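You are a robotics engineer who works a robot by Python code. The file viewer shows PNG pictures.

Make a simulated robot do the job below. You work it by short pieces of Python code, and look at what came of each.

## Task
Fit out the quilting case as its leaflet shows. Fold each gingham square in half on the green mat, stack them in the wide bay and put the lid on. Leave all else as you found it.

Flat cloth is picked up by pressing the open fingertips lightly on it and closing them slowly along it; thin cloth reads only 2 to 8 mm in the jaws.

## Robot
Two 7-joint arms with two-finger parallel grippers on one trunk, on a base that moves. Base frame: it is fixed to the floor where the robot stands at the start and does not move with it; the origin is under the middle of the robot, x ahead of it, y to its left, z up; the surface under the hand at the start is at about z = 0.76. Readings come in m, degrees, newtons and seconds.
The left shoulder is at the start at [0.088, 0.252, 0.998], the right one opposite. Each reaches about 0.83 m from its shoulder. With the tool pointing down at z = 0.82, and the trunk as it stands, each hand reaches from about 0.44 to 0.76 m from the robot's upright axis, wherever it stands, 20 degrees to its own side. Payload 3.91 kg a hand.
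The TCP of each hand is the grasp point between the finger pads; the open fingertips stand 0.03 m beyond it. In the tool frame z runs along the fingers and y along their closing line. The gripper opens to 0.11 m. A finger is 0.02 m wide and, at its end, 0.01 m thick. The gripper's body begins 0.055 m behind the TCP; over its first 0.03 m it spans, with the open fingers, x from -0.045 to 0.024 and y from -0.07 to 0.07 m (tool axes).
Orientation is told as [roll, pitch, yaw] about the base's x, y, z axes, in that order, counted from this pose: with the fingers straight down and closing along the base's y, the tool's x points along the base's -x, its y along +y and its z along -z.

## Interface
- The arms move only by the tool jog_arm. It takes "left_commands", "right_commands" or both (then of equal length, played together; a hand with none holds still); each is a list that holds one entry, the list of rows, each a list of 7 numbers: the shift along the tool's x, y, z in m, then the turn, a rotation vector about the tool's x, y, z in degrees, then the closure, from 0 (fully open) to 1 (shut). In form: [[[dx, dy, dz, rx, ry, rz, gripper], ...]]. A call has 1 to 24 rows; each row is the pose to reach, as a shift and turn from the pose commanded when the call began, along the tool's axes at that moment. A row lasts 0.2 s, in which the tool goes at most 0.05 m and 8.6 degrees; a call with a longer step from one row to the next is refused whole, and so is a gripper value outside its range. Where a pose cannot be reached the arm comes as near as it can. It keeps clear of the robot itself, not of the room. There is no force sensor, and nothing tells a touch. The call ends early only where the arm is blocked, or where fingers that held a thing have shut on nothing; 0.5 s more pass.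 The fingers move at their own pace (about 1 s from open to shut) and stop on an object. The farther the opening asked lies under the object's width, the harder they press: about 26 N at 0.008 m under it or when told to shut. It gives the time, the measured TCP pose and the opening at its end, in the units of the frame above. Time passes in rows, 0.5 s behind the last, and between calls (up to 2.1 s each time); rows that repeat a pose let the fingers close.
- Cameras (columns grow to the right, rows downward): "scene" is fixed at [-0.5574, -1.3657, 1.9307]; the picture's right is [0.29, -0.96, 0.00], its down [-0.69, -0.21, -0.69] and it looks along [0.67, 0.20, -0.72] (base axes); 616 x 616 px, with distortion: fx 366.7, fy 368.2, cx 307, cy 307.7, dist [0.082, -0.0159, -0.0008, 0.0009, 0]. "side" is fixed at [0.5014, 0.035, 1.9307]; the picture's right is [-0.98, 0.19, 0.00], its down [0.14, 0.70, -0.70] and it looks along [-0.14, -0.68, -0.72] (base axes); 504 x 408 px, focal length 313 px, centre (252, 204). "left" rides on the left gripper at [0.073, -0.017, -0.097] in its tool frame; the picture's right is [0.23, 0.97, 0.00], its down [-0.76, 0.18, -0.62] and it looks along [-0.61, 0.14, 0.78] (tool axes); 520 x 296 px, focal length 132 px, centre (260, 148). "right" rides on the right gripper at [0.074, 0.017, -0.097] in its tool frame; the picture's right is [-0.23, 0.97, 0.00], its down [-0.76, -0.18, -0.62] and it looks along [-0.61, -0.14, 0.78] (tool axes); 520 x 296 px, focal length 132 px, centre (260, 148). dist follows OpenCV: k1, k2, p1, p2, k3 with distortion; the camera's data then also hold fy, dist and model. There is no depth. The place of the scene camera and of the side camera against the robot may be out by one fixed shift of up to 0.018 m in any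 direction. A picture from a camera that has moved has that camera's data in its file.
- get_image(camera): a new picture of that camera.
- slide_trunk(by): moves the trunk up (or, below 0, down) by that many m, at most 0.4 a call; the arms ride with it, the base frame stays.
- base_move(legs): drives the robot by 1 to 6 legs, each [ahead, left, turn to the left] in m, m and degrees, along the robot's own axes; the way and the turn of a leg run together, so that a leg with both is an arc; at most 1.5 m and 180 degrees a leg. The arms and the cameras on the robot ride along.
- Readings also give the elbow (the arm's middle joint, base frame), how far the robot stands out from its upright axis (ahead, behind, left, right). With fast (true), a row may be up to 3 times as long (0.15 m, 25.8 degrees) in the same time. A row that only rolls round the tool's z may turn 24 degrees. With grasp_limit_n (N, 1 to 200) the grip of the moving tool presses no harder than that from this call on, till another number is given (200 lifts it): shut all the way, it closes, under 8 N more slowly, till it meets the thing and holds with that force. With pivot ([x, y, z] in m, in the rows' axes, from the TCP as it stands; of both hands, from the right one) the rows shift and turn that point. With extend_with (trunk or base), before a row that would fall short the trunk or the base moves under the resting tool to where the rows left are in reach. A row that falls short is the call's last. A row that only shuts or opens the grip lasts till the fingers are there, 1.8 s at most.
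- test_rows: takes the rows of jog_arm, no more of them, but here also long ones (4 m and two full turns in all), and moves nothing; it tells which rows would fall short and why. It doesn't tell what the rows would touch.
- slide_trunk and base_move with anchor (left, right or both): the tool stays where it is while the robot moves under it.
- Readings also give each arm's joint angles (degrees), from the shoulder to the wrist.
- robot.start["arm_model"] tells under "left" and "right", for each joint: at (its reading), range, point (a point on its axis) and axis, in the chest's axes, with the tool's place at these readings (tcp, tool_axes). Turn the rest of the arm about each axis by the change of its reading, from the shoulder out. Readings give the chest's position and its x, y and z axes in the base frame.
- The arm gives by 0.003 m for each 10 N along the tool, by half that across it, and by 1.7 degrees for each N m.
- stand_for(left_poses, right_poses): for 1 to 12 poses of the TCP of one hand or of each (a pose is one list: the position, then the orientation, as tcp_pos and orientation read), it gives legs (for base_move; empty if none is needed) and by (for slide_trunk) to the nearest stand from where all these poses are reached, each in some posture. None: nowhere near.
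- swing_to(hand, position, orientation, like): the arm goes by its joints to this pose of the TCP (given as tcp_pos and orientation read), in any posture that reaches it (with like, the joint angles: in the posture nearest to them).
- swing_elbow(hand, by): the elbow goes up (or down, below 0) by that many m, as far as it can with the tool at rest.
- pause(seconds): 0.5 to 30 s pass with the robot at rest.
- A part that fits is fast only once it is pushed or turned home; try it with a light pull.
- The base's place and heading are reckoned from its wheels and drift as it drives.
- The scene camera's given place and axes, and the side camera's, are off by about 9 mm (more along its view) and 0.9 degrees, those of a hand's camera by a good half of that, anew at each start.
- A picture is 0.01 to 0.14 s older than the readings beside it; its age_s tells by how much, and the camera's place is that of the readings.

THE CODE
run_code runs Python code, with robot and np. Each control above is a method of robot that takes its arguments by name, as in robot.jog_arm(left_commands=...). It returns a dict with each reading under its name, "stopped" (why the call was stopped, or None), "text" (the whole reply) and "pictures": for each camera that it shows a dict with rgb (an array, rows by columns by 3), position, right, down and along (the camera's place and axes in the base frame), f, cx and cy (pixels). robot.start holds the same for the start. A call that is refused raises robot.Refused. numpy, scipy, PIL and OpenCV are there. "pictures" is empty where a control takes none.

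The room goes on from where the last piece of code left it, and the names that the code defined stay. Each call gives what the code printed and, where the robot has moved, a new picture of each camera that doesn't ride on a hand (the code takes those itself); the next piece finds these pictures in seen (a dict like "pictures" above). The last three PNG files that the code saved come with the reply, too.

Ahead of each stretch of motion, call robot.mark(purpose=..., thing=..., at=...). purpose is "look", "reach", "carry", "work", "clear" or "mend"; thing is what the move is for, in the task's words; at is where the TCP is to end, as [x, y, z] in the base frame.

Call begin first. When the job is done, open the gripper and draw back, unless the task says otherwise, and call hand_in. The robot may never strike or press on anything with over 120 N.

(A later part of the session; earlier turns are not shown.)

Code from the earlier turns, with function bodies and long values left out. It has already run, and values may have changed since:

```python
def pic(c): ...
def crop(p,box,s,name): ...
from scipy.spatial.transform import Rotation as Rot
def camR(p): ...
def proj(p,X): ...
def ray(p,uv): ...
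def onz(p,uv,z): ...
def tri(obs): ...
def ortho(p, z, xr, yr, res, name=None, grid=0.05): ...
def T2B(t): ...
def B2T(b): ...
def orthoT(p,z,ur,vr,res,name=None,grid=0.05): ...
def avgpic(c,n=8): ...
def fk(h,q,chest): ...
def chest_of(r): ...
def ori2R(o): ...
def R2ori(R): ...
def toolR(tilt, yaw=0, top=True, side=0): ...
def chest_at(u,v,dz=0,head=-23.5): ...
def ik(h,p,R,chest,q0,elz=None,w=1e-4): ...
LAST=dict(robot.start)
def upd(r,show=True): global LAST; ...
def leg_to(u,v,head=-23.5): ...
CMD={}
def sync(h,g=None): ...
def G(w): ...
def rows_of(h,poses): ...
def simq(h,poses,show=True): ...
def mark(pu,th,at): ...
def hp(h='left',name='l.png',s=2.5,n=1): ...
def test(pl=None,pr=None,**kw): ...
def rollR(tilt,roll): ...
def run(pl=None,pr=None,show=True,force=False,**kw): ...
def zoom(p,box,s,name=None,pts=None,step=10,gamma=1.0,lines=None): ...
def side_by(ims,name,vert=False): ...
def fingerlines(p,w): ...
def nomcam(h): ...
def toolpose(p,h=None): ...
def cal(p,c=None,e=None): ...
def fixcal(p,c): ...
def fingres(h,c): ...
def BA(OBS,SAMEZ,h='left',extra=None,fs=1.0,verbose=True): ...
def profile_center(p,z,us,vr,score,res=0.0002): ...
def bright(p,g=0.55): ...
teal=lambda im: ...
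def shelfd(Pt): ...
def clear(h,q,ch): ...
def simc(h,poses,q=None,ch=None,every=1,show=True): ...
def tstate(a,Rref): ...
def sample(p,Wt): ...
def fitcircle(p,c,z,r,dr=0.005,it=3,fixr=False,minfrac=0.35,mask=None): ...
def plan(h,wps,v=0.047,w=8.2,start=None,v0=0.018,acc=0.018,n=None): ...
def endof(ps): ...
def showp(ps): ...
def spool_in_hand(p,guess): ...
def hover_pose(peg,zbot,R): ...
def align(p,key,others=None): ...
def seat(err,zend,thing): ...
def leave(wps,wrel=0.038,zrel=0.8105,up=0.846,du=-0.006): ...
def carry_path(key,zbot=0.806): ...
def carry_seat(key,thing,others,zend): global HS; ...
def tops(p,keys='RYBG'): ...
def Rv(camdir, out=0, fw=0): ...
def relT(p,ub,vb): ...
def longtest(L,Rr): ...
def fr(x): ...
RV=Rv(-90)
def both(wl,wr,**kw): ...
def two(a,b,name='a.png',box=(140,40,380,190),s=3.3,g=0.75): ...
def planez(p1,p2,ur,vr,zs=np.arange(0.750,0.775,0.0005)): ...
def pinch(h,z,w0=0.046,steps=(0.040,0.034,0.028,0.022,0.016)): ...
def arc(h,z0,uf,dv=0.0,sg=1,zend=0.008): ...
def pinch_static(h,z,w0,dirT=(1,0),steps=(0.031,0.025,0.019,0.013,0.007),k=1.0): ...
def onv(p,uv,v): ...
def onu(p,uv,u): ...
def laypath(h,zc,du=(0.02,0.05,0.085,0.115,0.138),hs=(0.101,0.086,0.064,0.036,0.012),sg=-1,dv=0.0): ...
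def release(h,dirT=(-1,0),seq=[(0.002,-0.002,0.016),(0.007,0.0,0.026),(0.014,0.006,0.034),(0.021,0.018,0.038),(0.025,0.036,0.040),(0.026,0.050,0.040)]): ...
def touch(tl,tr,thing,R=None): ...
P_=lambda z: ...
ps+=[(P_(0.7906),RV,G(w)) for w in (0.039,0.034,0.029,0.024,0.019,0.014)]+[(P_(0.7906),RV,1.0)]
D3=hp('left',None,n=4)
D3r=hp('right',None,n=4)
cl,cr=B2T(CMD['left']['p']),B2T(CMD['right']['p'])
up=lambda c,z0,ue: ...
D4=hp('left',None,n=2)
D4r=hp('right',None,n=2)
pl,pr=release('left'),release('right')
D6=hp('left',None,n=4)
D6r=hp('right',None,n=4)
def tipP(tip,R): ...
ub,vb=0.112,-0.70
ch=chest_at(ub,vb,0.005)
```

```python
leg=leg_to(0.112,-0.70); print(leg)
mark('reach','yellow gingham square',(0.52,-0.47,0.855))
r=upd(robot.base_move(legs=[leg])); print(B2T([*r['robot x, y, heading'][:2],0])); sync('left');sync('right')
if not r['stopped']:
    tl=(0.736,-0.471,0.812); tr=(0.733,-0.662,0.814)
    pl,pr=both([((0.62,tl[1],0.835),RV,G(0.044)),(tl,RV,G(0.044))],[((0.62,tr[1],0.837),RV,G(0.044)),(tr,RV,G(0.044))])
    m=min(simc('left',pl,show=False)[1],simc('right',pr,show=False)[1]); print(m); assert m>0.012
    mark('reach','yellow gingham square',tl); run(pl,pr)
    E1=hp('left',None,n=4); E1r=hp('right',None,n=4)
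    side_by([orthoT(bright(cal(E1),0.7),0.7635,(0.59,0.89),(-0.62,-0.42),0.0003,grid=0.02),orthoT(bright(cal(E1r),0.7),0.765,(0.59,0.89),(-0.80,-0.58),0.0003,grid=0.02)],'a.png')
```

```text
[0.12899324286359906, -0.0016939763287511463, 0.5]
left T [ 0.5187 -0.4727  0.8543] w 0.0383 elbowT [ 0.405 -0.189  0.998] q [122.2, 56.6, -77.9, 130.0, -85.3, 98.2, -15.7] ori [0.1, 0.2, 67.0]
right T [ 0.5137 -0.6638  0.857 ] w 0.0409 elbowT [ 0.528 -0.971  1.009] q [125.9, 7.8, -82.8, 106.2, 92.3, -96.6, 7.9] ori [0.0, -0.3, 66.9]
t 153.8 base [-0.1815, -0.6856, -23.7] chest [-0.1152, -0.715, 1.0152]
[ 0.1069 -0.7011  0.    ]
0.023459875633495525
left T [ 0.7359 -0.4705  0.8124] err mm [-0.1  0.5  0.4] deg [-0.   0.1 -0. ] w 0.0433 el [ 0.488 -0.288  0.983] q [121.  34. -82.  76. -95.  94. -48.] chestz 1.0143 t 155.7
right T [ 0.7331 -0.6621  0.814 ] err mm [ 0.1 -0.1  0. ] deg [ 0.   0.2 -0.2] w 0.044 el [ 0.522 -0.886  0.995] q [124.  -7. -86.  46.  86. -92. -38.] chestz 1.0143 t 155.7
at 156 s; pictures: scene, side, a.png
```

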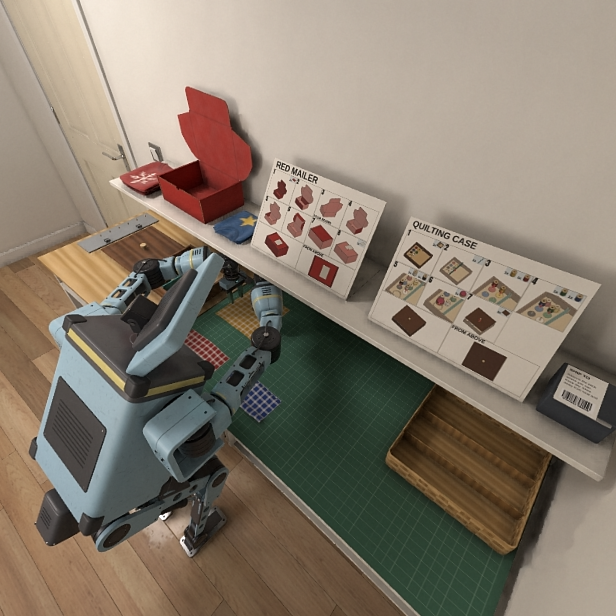

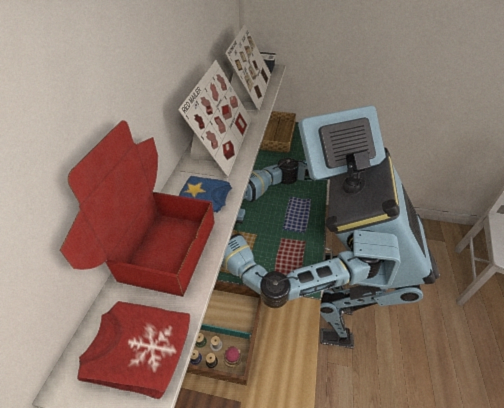

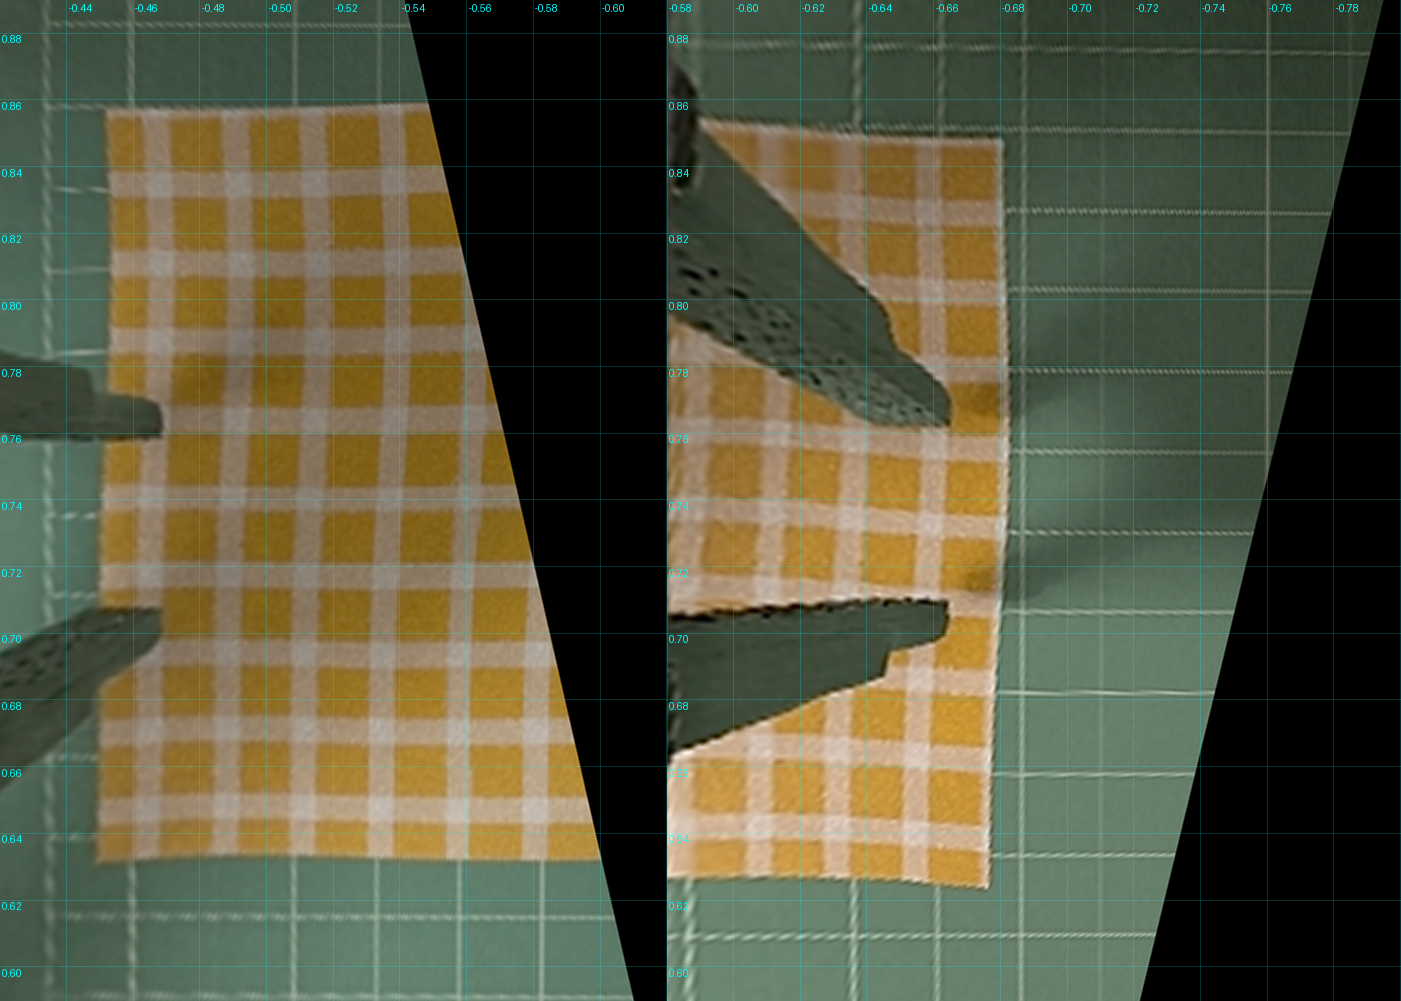

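```python
tl=(0.7445,-0.470,0.7915); tr=(0.7367,-0.6625,0.7935)
e=touch(tl,tr,'yellow gingham square'); print(e)
if min(e)>0.0009:
    zl,zr=[B2T(LAST[h+'_tcp_pos'])[2]-0.002 for h in('left','right')]
    mark('work','yellow gingham square',tl)
    st_=(0.039,0.034,0.029,0.024,0.019,0.014)
    run(pinch('left',zl,steps=st_),pinch('right',zr,steps=st_))
E2=hp('left',None,n=4); E2r=hp('right',None,n=4); two(E2,E2r,'b.png',box=(140,20,400,190),s=3)
```

```text
left T [ 0.7443 -0.4703  0.7942] err mm [-0.2 -0.3  2.7] deg [ 0.  -0.1 -0. ] w 0.0429 el [ 0.491 -0.294  0.975] q [120.  33. -83.  74. -96.  92. -50.] chestz 1.0144 t 156.6
right T [ 0.7369 -0.6624  0.7942] err mm [0.2 0.1 0.7] deg [ 0.   0.2 -0.2] w 0.044 el [ 0.521 -0.882  0.984] q [122.  -8. -86.  43.  84. -91. -39.] chestz 1.0144 t 156.6
[np.float64(0.0027000000000000357), np.float64(0.0007000000000000339)]
at 157 s; pictures: scene, side, b.png
```

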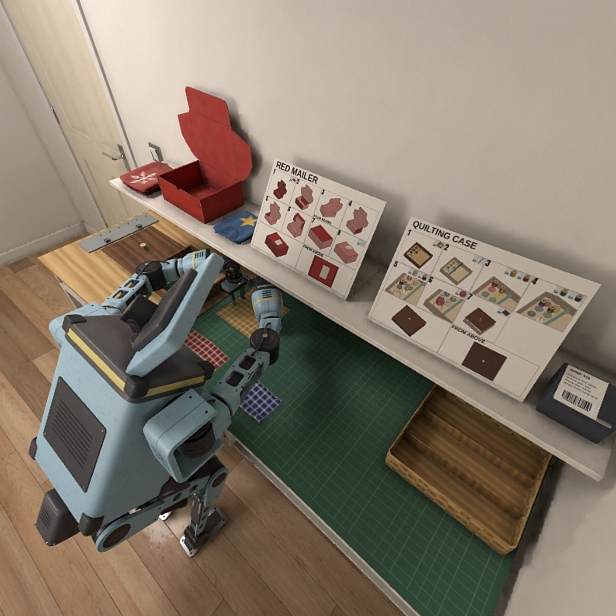

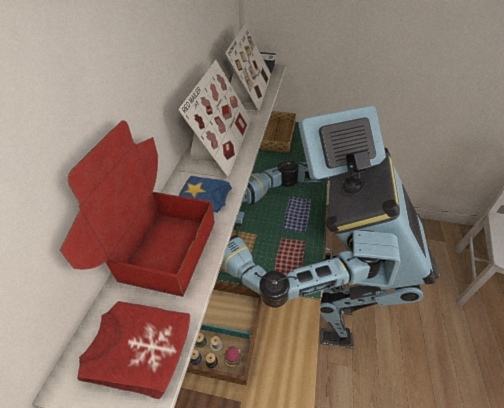

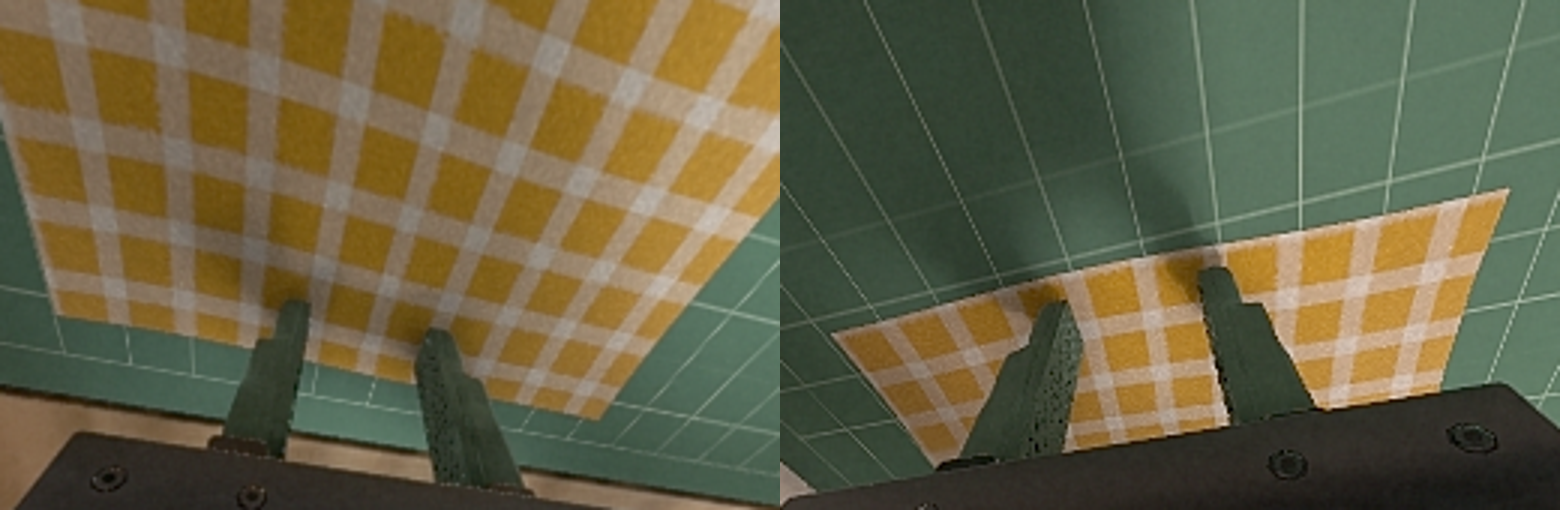

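```python
mark('work','yellow gingham square',tl)
st_=(0.044,0.039,0.034,0.029,0.024,0.019,0.014)
run(pinch('left',0.7921,steps=st_),pinch('right',0.7917,steps=st_))
E2=hp('left',None,n=4); E2r=hp('right',None,n=4); two(E2,E2r,'b.png',box=(140,20,400,190),s=3)
side_by([orthoT(bright(cal(E2),0.7),0.764,(0.61,0.87),(-0.62,-0.42),0.0003,grid=0.02),orthoT(bright(cal(E2r),0.7),0.764,(0.61,0.87),(-0.76,-0.58),0.0003,grid=0.02)],'a.png')
```

```text
left T [ 0.7444 -0.4704  0.7941] err mm [-0.1 -0.4  2. ] deg [ 0.  -0.5 -0. ] w 0.0018 el [ 0.491 -0.293  0.975] q [120.  33. -83.  74. -96.  92. -50.] chestz 1.0143 t 159.5
right T [ 0.7363 -0.6621  0.794 ] err mm [-0.4  0.4  2.3] deg [-0.   0.2  0.1] w 0.0018 el [ 0.521 -0.882  0.984] q [122.  -8. -86.  44.  84. -91. -39.] chestz 1.0143 t 159.5
at 160 s; pictures: scene, side, b.png, a.png
```

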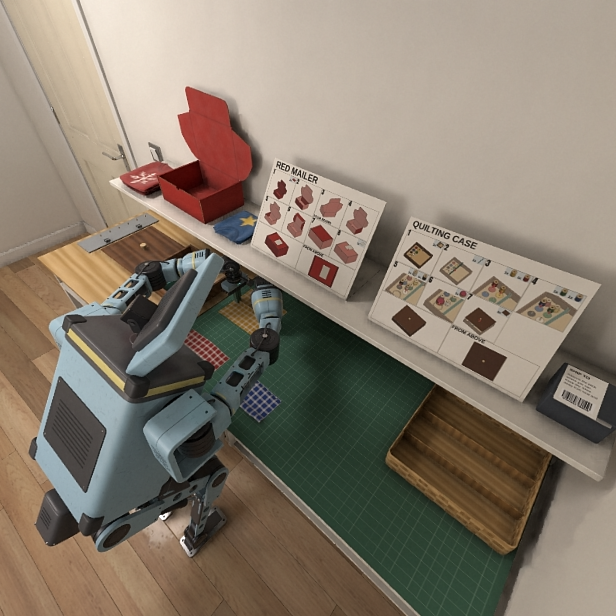

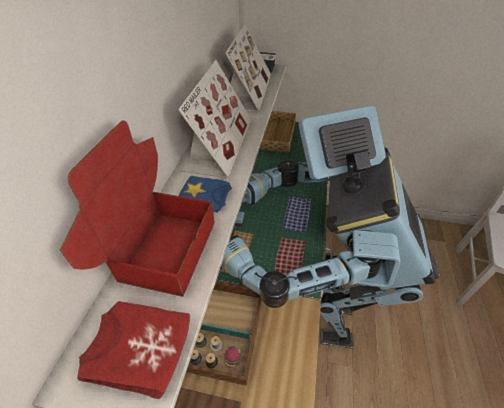

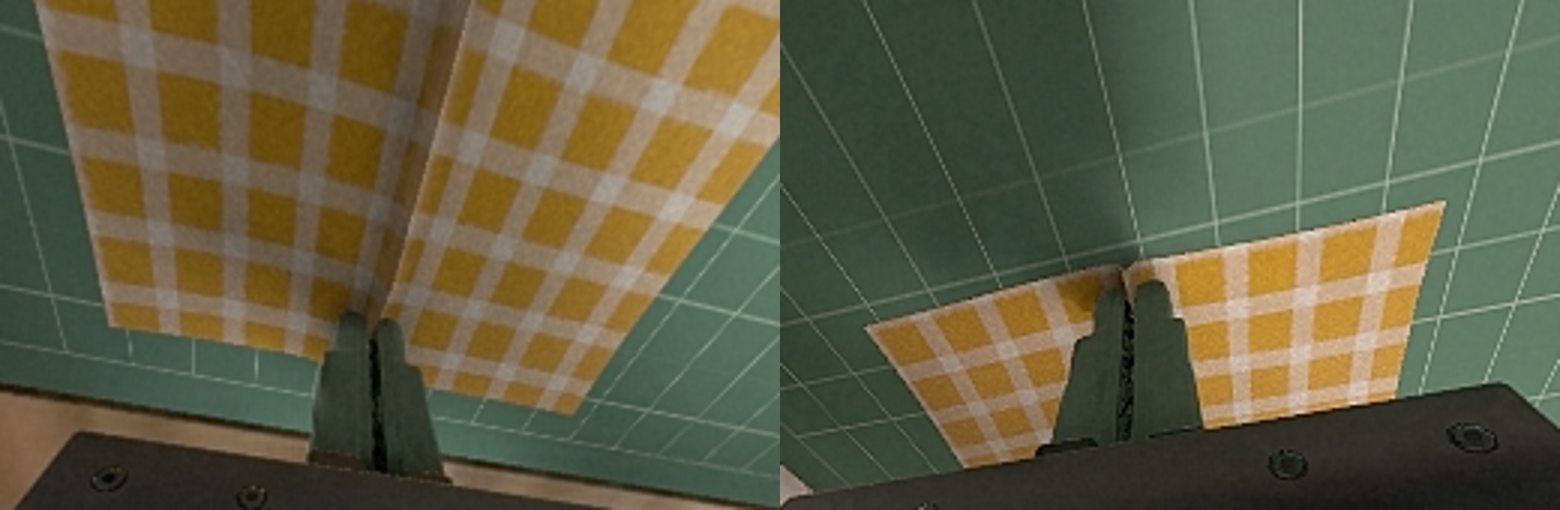

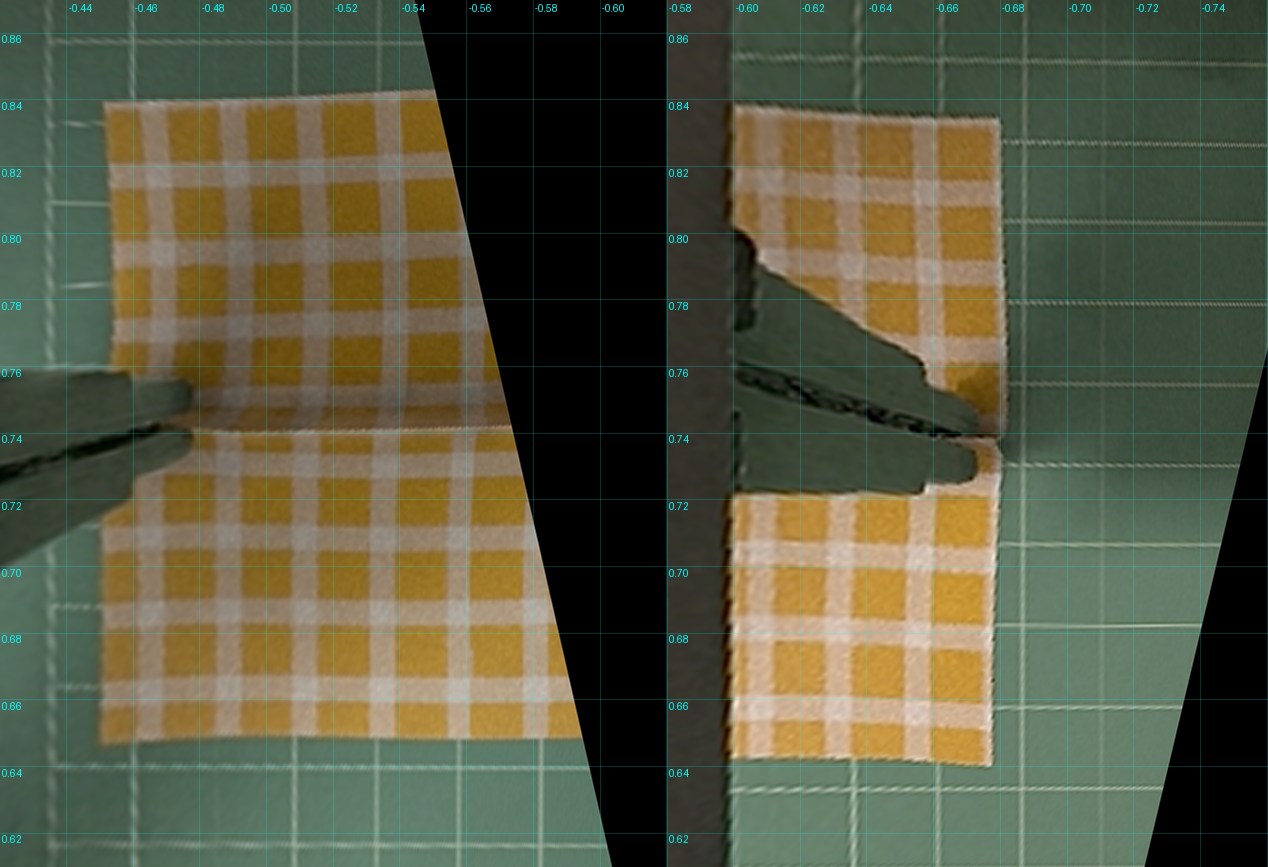

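```python
def tw_(u,v,z,f,sp=None,cam=-90,out=0):
    R=Rv(cam,out,f); w=(tipP((u,v,z),R),R,None); return w+((sp,) if sp else ())
def lift_y(u0,v,z0): return [tw_(u0-0.004,v,z0+0.04,15),tw_(u0-0.017,v,z0+0.08,27),tw_(u0-0.036,v,z0+0.110,33)]
def lay_y(u0,v,z0): return [tw_(u0-0.036-d,v,z0+hh,f) for d,hh,f in zip((0.02,0.05,0.085,0.113,0.134),(0.099,0.085,0.063,0.036,0.013),(32,30,26,22,20))]
pl,pr=both(lift_y(0.7445,-0.470,0.7641),lift_y(0.7367,-0.6625,0.764),v=0.028,v0=0.008,acc=0.008); showp(pl)
m=min(simc('left',pl,show=False)[1],simc('right',pr,show=False)[1]); print(m); assert m>0.004
mark('work','yellow gingham square',B2T(pl[-1][0]))
run(pl,pr)
E3=hp('left',None,n=2); E3r=hp('right',None,n=2); two(E3,E3r,'c.png',box=(120,0,340,190),s=3.5)
if min(LAST['left_width'],LAST['right_width'])>0.001:
    pl,pr=both(lay_y(0.7445,-0.470,0.7635),lay_y(0.7367,-0.6625,0.764),v=0.022,v0=0.012,acc=0.008)
    mark('work','yellow gingham square',B2T(pl[-1][0])); run(pl,pr)
    E4=hp('left',None,n=4); E4r=hp('right',None,n=4); two(E4,E4r,'b.png',box=(100,20,340,190),s=3.3)
    side_by([orthoT(bright(cal(E4),0.7),0.765,(0.50,0.72),(-0.62,-0.42),0.0003,grid=0.02),orthoT(bright(cal(E4r),0.7),0.767,(0.50,0.72),(-0.78,-0.58),0.0003,grid=0.02)],'a.png')
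```

```text
9 [ 0.744 -0.47   0.797] [ 0.742 -0.47   0.806] [ 0.738 -0.47   0.818] [ 0.733 -0.47   0.831] [ 0.728 -0.47   0.845] [ 0.72  -0.47   0.859] [ 0.711 -0.47   0.876] [ 0.699 -0.47   0.89 ] [ 0.692 -0.47   0.899]
0.008833574074694074
left T [ 0.6923 -0.4698  0.8991] err mm [ 0.1  0.2 -0.2] deg [ 0.1 -0.  -0.2] w 0.0018 el [ 0.429 -0.21   1.006] q [ 124.   51.  -79.  115. -116.   84.  -27.] chestz 1.0165 t 161.8
right T [ 0.6844 -0.6623  0.8991] err mm [ 0.   0.2 -0.1] deg [-0.1  0.2 -0. ] w 0.0018 el [ 0.525 -0.966  1.055] q [134.   7. -91.  92.  66. -87.  -4.] chestz 1.0165 t 161.8
left T [ 0.5639 -0.4699  0.8053] err mm [-0.3  0.1  0.6] deg [ 0.1 -0.2 -0.1] w 0.0018 el [ 0.393 -0.181  0.976] q [ 117.   59.  -84.  135. -114.   87.  -14.] chestz 1.0148 t 164.5
right T [ 0.5563 -0.6626  0.805 ] err mm [-0.2 -0.1 -0.2] deg [ 0.1 -0.2  0.1] w 0.0018 el [ 0.528 -0.969  1.002] q [126.   8. -94. 110.  69. -91.  13.] chestz 1.0148 t 164.5
at 164 s; pictures: scene, side, c.png, b.png, a.png
```

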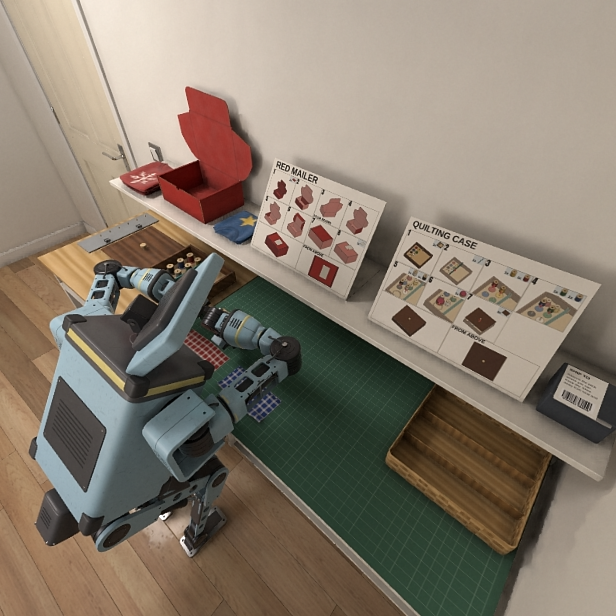

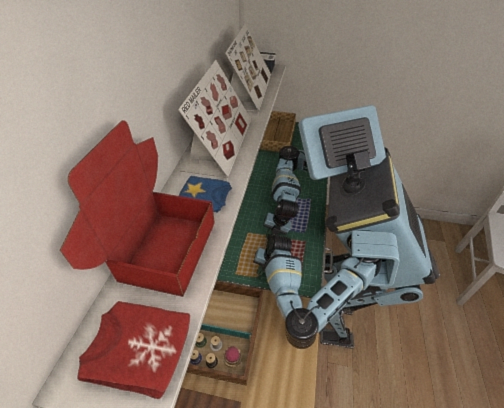

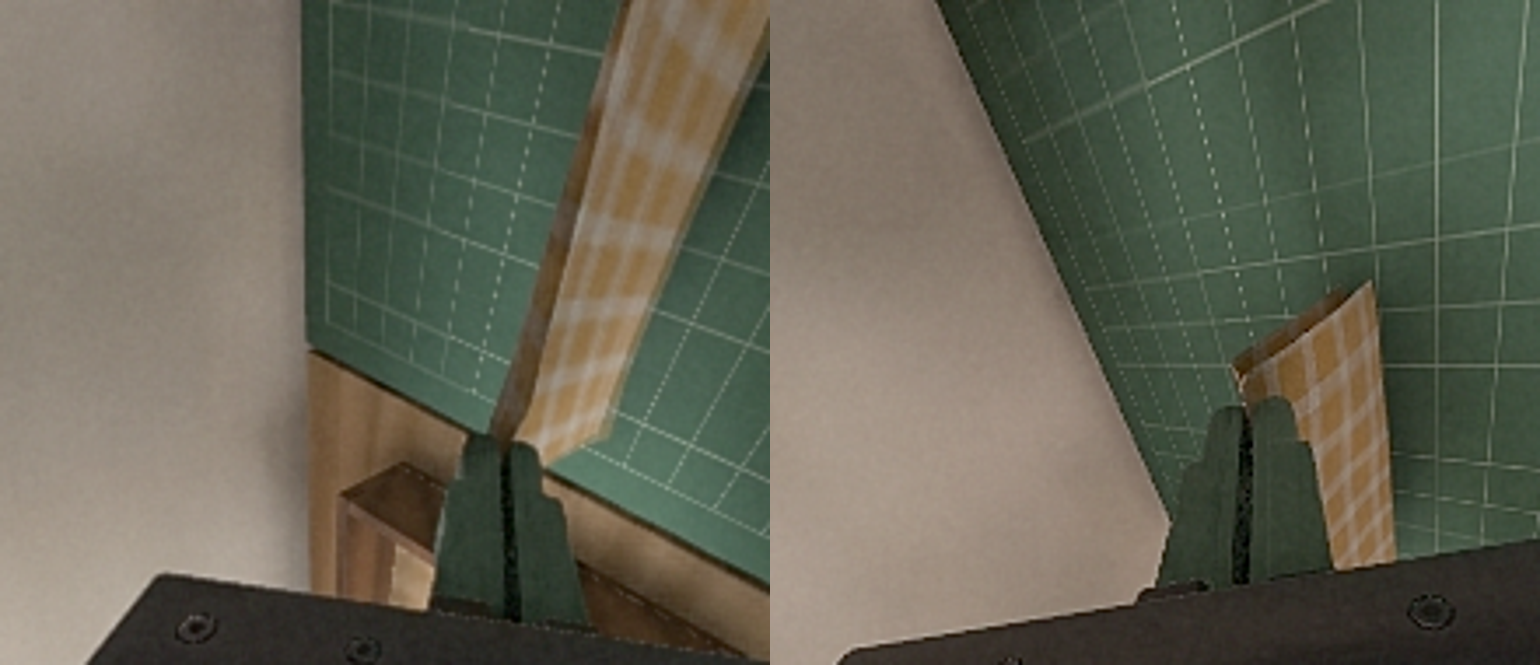

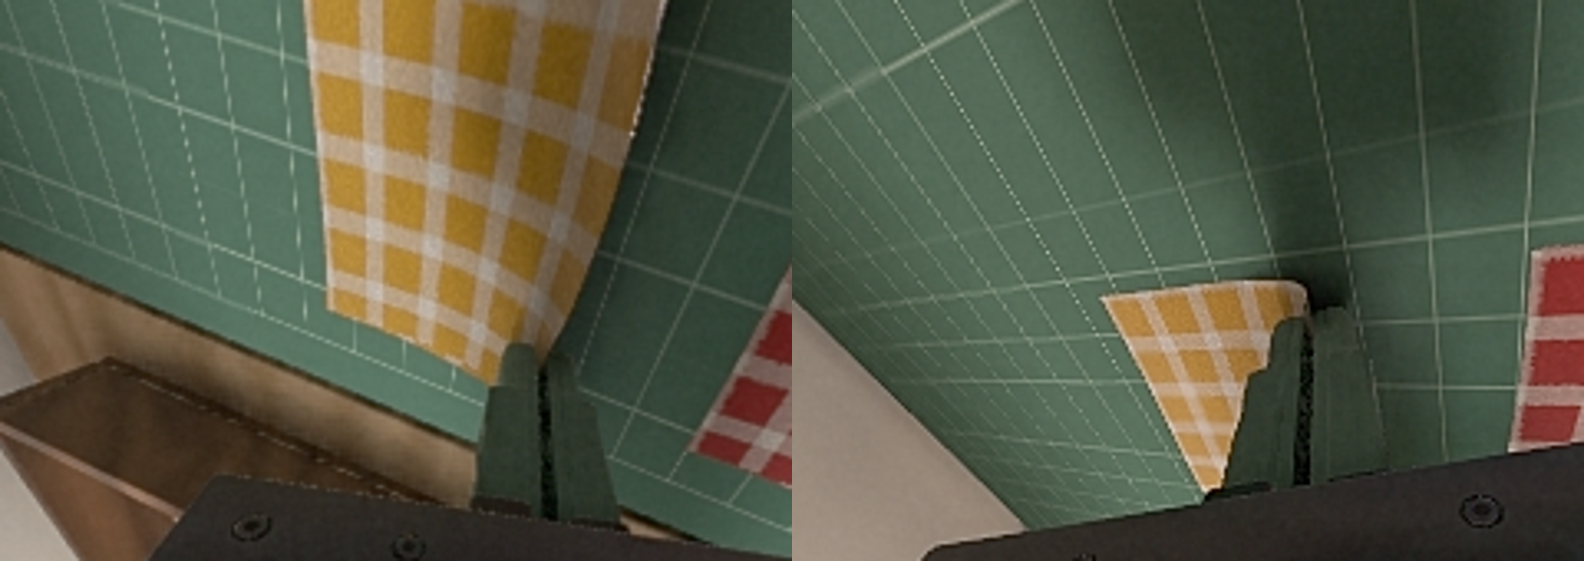

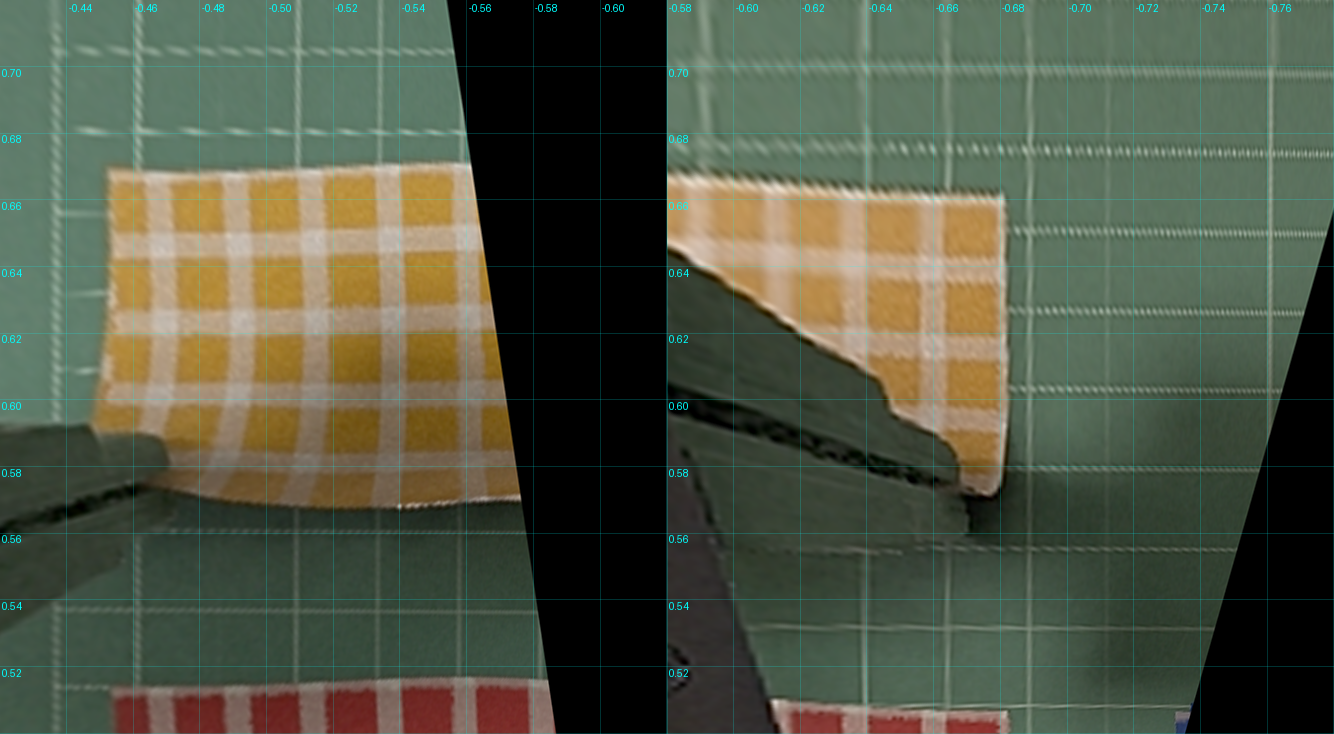

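```python
def release_t(h,f0):
    c=B2T(CMD[h]['p']+CMD[h]['R'][:,2]*0.03); out=[]
    for du,dz,w,f in [(0.002,0.0,0.016,f0),(0.007,0.002,0.026,f0-1),(0.014,0.008,0.034,f0-4),(0.021,0.020,0.038,f0-9),(0.026,0.036,0.038,f0*0.25),(0.028,0.048,0.036,0)]:
        R=Rv(-90,0,f); out.append((T2B(tipP(c+[-du,0,dz],R)),R,G(w)))
    return out
pl,pr=release_t('left',20),release_t('right',20)
mark('clear','yellow gingham square',B2T(pl[-1][0]))
run(pl,pr)
E5=hp('left',None,n=4); E5r=hp('right',None,n=4)
side_by([orthoT(bright(cal(E5),0.7),0.765,(0.38,0.70),(-0.64,-0.42),0.0003,grid=0.02),orthoT(bright(cal(E5r),0.7),0.767,(0.38,0.70),(-0.80,-0.54),0.0003,grid=0.02)],'a.png')
def RzT(a): return Rot.from_euler('z',a,degrees=True).as_matrix()
def pairpose(k,d,dz=(0,0)):
    cu,cv,z,psi,lL,fL,lR,fR=k; e=np.array([np.cos(np.radians(psi)),np.sin(np.radians(psi)),0]); o=[]
    for sg,l,f,zz in((1,lL,fL,dz[0]),(-1,lR,fR,dz[1])):
        R=RzT(psi-90)@Rv(-90,f,l); o.append((T2B(tipP(np.array([cu,cv,z+zz])+sg*e*d/2,R)),R))
    return o
KEYS=[(0.42,-0.566,0.763,90,0,0,0,0),(0.57,-0.566,0.763,90,0,0,0,0),(0.58,-0.55,0.88,70,15,5,10,0),(0.66,-0.46,0.88,15,42,8,5,10),(0.69,-0.375,0.852,0,35,8,0,10),(0.69,-0.29,0.80,0,18,5,0,8),(0.69,-0.255,0.785,0,10,5,0,5)]
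def segd(a,b,c,d):
    t=np.linspace(0,1,15)[:,None]; A=a*(1-t)+b*t; Bq=c*(1-t)+d*t; return np.linalg.norm(A[:,None]-Bq[None],axis=2).min()
for ub,vb,hd in [(0.08,-0.22,-25),(0.06,-0.26,-20),(0.10,-0.20,-35),(0.04,-0.30,-15)]:
    ch=chest_at(ub,vb,0.005,-23.5+hd); q={'left':np.array([125,10,-85,95,-93,94,0.]),'right':np.array([125,50,-80,115,95,-95,0.])}; print('stand',ub,vb,hd)
    for k in KEYS:
        s='';PT={}
        for h,(p,R) in zip(('left','right'),pairpose(k,0.192)):
            q[h],e=ik(h,p,R,ch,q[h],elz=1.0); PT[h]=fk(h,q[h],ch)[2]; s+=' %s e%.3f c%.3f |'%(q[h].round(0),e,clear(h,q[h],ch))
        print(s,'arms %.3f'%segd(PT['left'][3],PT['left'][5],PT['right'][3],PT['right'][5]))
```

```text
left T [ 0.5462 -0.4699  0.8542] err mm [-0.3  0.1 -0.3] deg [-0.1 -0.3  0. ] w 0.0352 el [ 0.413 -0.195  0.998] q [122.  55. -79. 124. -87.  98. -20.] chestz 1.0147 t 166.9
right T [ 0.539  -0.6625  0.8553] err mm [ 0.3 -0.   0.3] deg [ 0.1 -0.1 -0. ] w 0.035 el [ 0.528 -0.969  1.008] q [126.   8. -83. 101.  91. -97.   4.] chestz 1.0147 t 166.9
stand 0.08 -0.22 -25
 [126.   1. -93.  97. -91.  87.  32.] e0.000 c0.082 | [126.  54. -93. 112.  89. -87. -57.] e0.000 c0.203 | arms 0.192
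 [126.   7. -93.  78. -89.  87.   6.] e0.000 c0.065 | [126.  29. -93.  74.  91. -87. -70.] e0.000 c0.087 | arms 0.192
 [ 124.    6.  -71.   82. -112.  109.  -15.] e0.000 c0.031 | [ 123.   34.  -70.   92.   80. -102.  -40.] e0.000 c0.084 | arms 0.174
 [ 124.   34.  -81.   88. -105.   57.  -80.] e0.000 c0.003 | [ 124.   17.  -71.   94.   79. -103.   33.] e0.000 c0.070 | arms 0.243
 [ 125.   37.  -83.   77.  -85.   61. -114.] e0.000 c0.011 | [124.   1. -76.  83.  78. -98.  55.] e0.000 c0.044 | arms 0.239
 [ 125.   41.  -88.   78.  -87.   73. -118.] e0.000 c0.027 | [125. -11. -86.  74.  81. -89.  60.] e0.000 c0.064 | arms 0.207
 [ 125.   42.  -89.   78.  -90.   79. -118.] e0.000 c0.032 | [125. -17. -89.  66.  85. -88.  58.] e0.000 c0.067 | arms 0.181
stand 0.06 -0.26 -20
 [126.   2. -93. 100. -91.  87.  28.] e0.000 c0.096 | [126.  55. -93. 117.  88. -87. -49.] e0.000 c0.203 | arms 0.192
 [126.   6. -93.  77. -89.  87.   1.] e0.000 c0.075 | [126.  33. -93.  79.  90. -87. -63.] e0.000 c0.087 | arms 0.192
 [ 124.    6.  -71.   81. -112.  108.  -20.] e0.000 c0.038 | [ 123.   36.  -70.   96.   81. -103.  -33.] e0.000 c0.084 | arms 0.174
 [124.  30. -81.  82. -99.  56. -88.] e0.000 c0.003 | [ 124.   17.  -71.   94.   78. -104.   38.] e0.000 c0.070 | arms 0.243
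 [ 125.   32.  -82.   69.  -81.   63. -124.] e0.000 c0.011 | [124.   1. -76.  81.  77. -98.  58.] e0.000 c0.044 | arms 0.237
 [ 125.   35.  -87.   68.  -85.   74. -127.] e0.000 c0.027 | [125. -12. -86.  70.  81. -90.  61.] e0.000 c0.064 | arms 0.196
 [ 125.   36.  -89.   69.  -89.   79. -127.] e0.000 c0.032 | [125. -19. -89.  60.  84. -88.  59.] e0.000 c0.067 | arms 0.167
stand 0.1 -0.2 -35
 [126.   8. -93. 105. -91.  87.  42.] e0.000 c0.057 | [126.  42. -93. 104.  89. -87. -63.] e0.000 c0.203 | arms 0.192
 [126.  19. -93.  90. -90.  87.  16.] e0.000 c0.048 | [126.  15. -94.  62.  92. -87. -78.] e0.000 c0.087 | arms 0.192
 [ 124.   17.  -72.   93. -107.  112.   -5.] e0.000 c0.014 | [ 124.   22.  -70.   82.   78. -102.  -47.] e0.000 c0.084 | arms 0.174
 [ 124.   48.  -81.  102. -109.   60.  -69.] e0.000 c0.003 | [ 124.    7.  -71.   87.   77. -102.   26.] e0.000 c0.070 | arms 0.243
 [ 124.   54.  -83.   93.  -89.   60. -104.] e0.000 c0.011 | [124.  -8. -76.  77.  77. -97.  48.] e0.000 c0.044 | arms 0.239
 [ 125.   58.  -87.   93.  -89.   73. -109.] e0.000 c0.027 | [125. -19. -86.  69.  81. -89.  53.] e0.000 c0.064 | arms 0.213
 [ 125.   59.  -89.   94.  -92.   79. -109.] e0.000 c0.032 | [126. -23. -90.  66.  86. -85.  54.] e0.011 c0.074 | arms 0.204
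stand 0.04 -0.3 -15
 [126.   3. -93. 101. -91.  87.  23.] e0.000 c0.117 | [126.  56. -93. 120.  88. -87. -41.] e0.000 c0.203 | arms 0.192
 [126.   5. -93.  75. -89.  87.  -5.] e0.000 c0.081 | [126.  35. -93.  83.  90. -87. -57.] e0.000 c0.087 | arms 0.192
 [ 124.    5.  -71.   79. -112.  106.  -26.] e0.000 c0.042 | [ 123.   38.  -70.   98.   81. -104.  -27.] e0.000 c0.084 | arms 0.174
 [124.  26. -81.  75. -94.  56. -98.] e0.000 c0.003 | [ 124.   17.  -71.   93.   78. -105.   42.] e0.000 c0.070 | arms 0.243
 [ 124.   25.  -81.   57.  -77.   65. -134.] e0.000 c0.011 | [124.   0. -76.  78.  76. -99.  60.] e0.000 c0.044 | arms 0.230
 [ 125.   28.  -87.   56.  -82.   76. -137.] e0.000 c0.027 | [125. -13. -86.  64.  80. -90.  62.] e0.000 c0.064 | arms 0.178
 [ 125.   29.  -89.   56.  -87.   80. -137.] e0.000 c0.032 | [125. -21. -89.  52.  84. -88.  58.] e0.000 c0.067 | arms 0.146
at 167 s; pictures: scene, side, a.png
```

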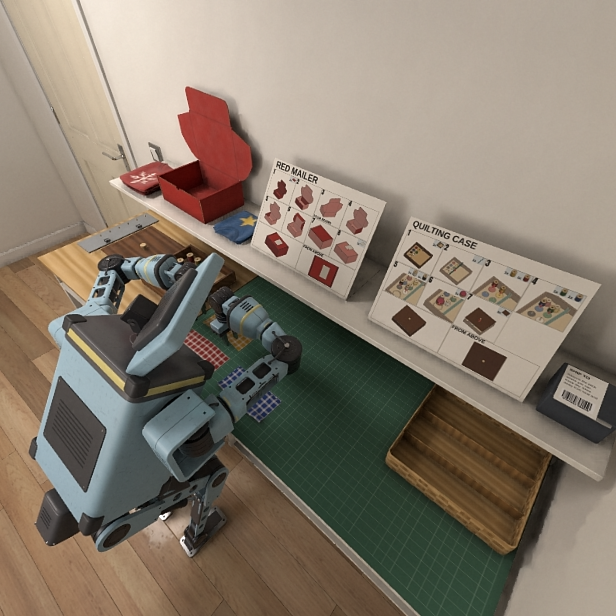

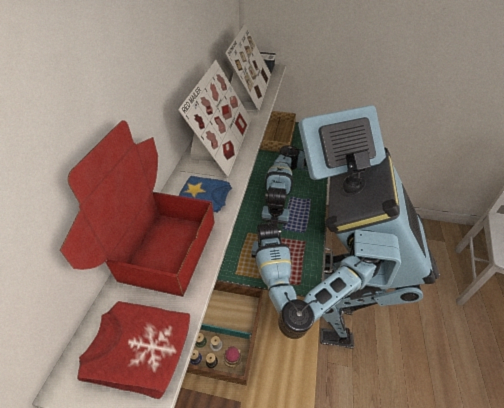

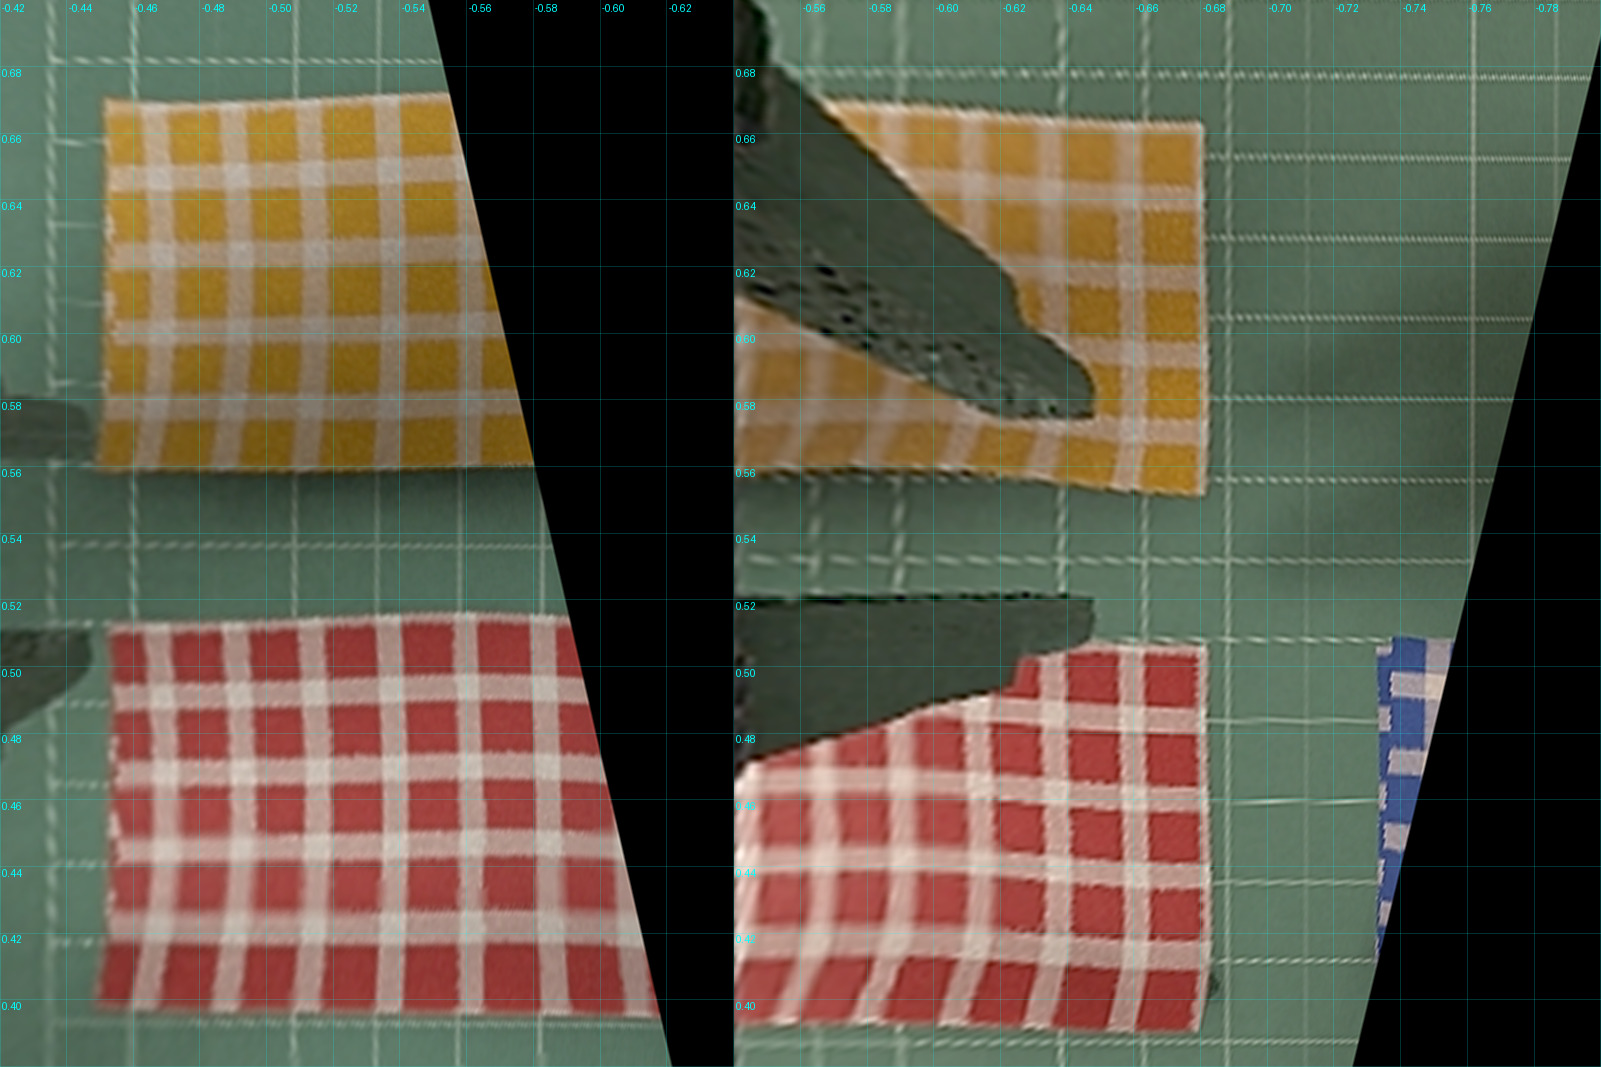

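```python
from PIL import Image
s=pic('scene'); d=pic('side')
Image.fromarray(s['rgb']).resize((1232,1232),Image.LANCZOS).save('s.png')
Image.fromarray(d['rgb']).resize((1260,1020),Image.LANCZOS).save('d.png')
```

```text
at 167 s; pictures: s.png, d.png
```

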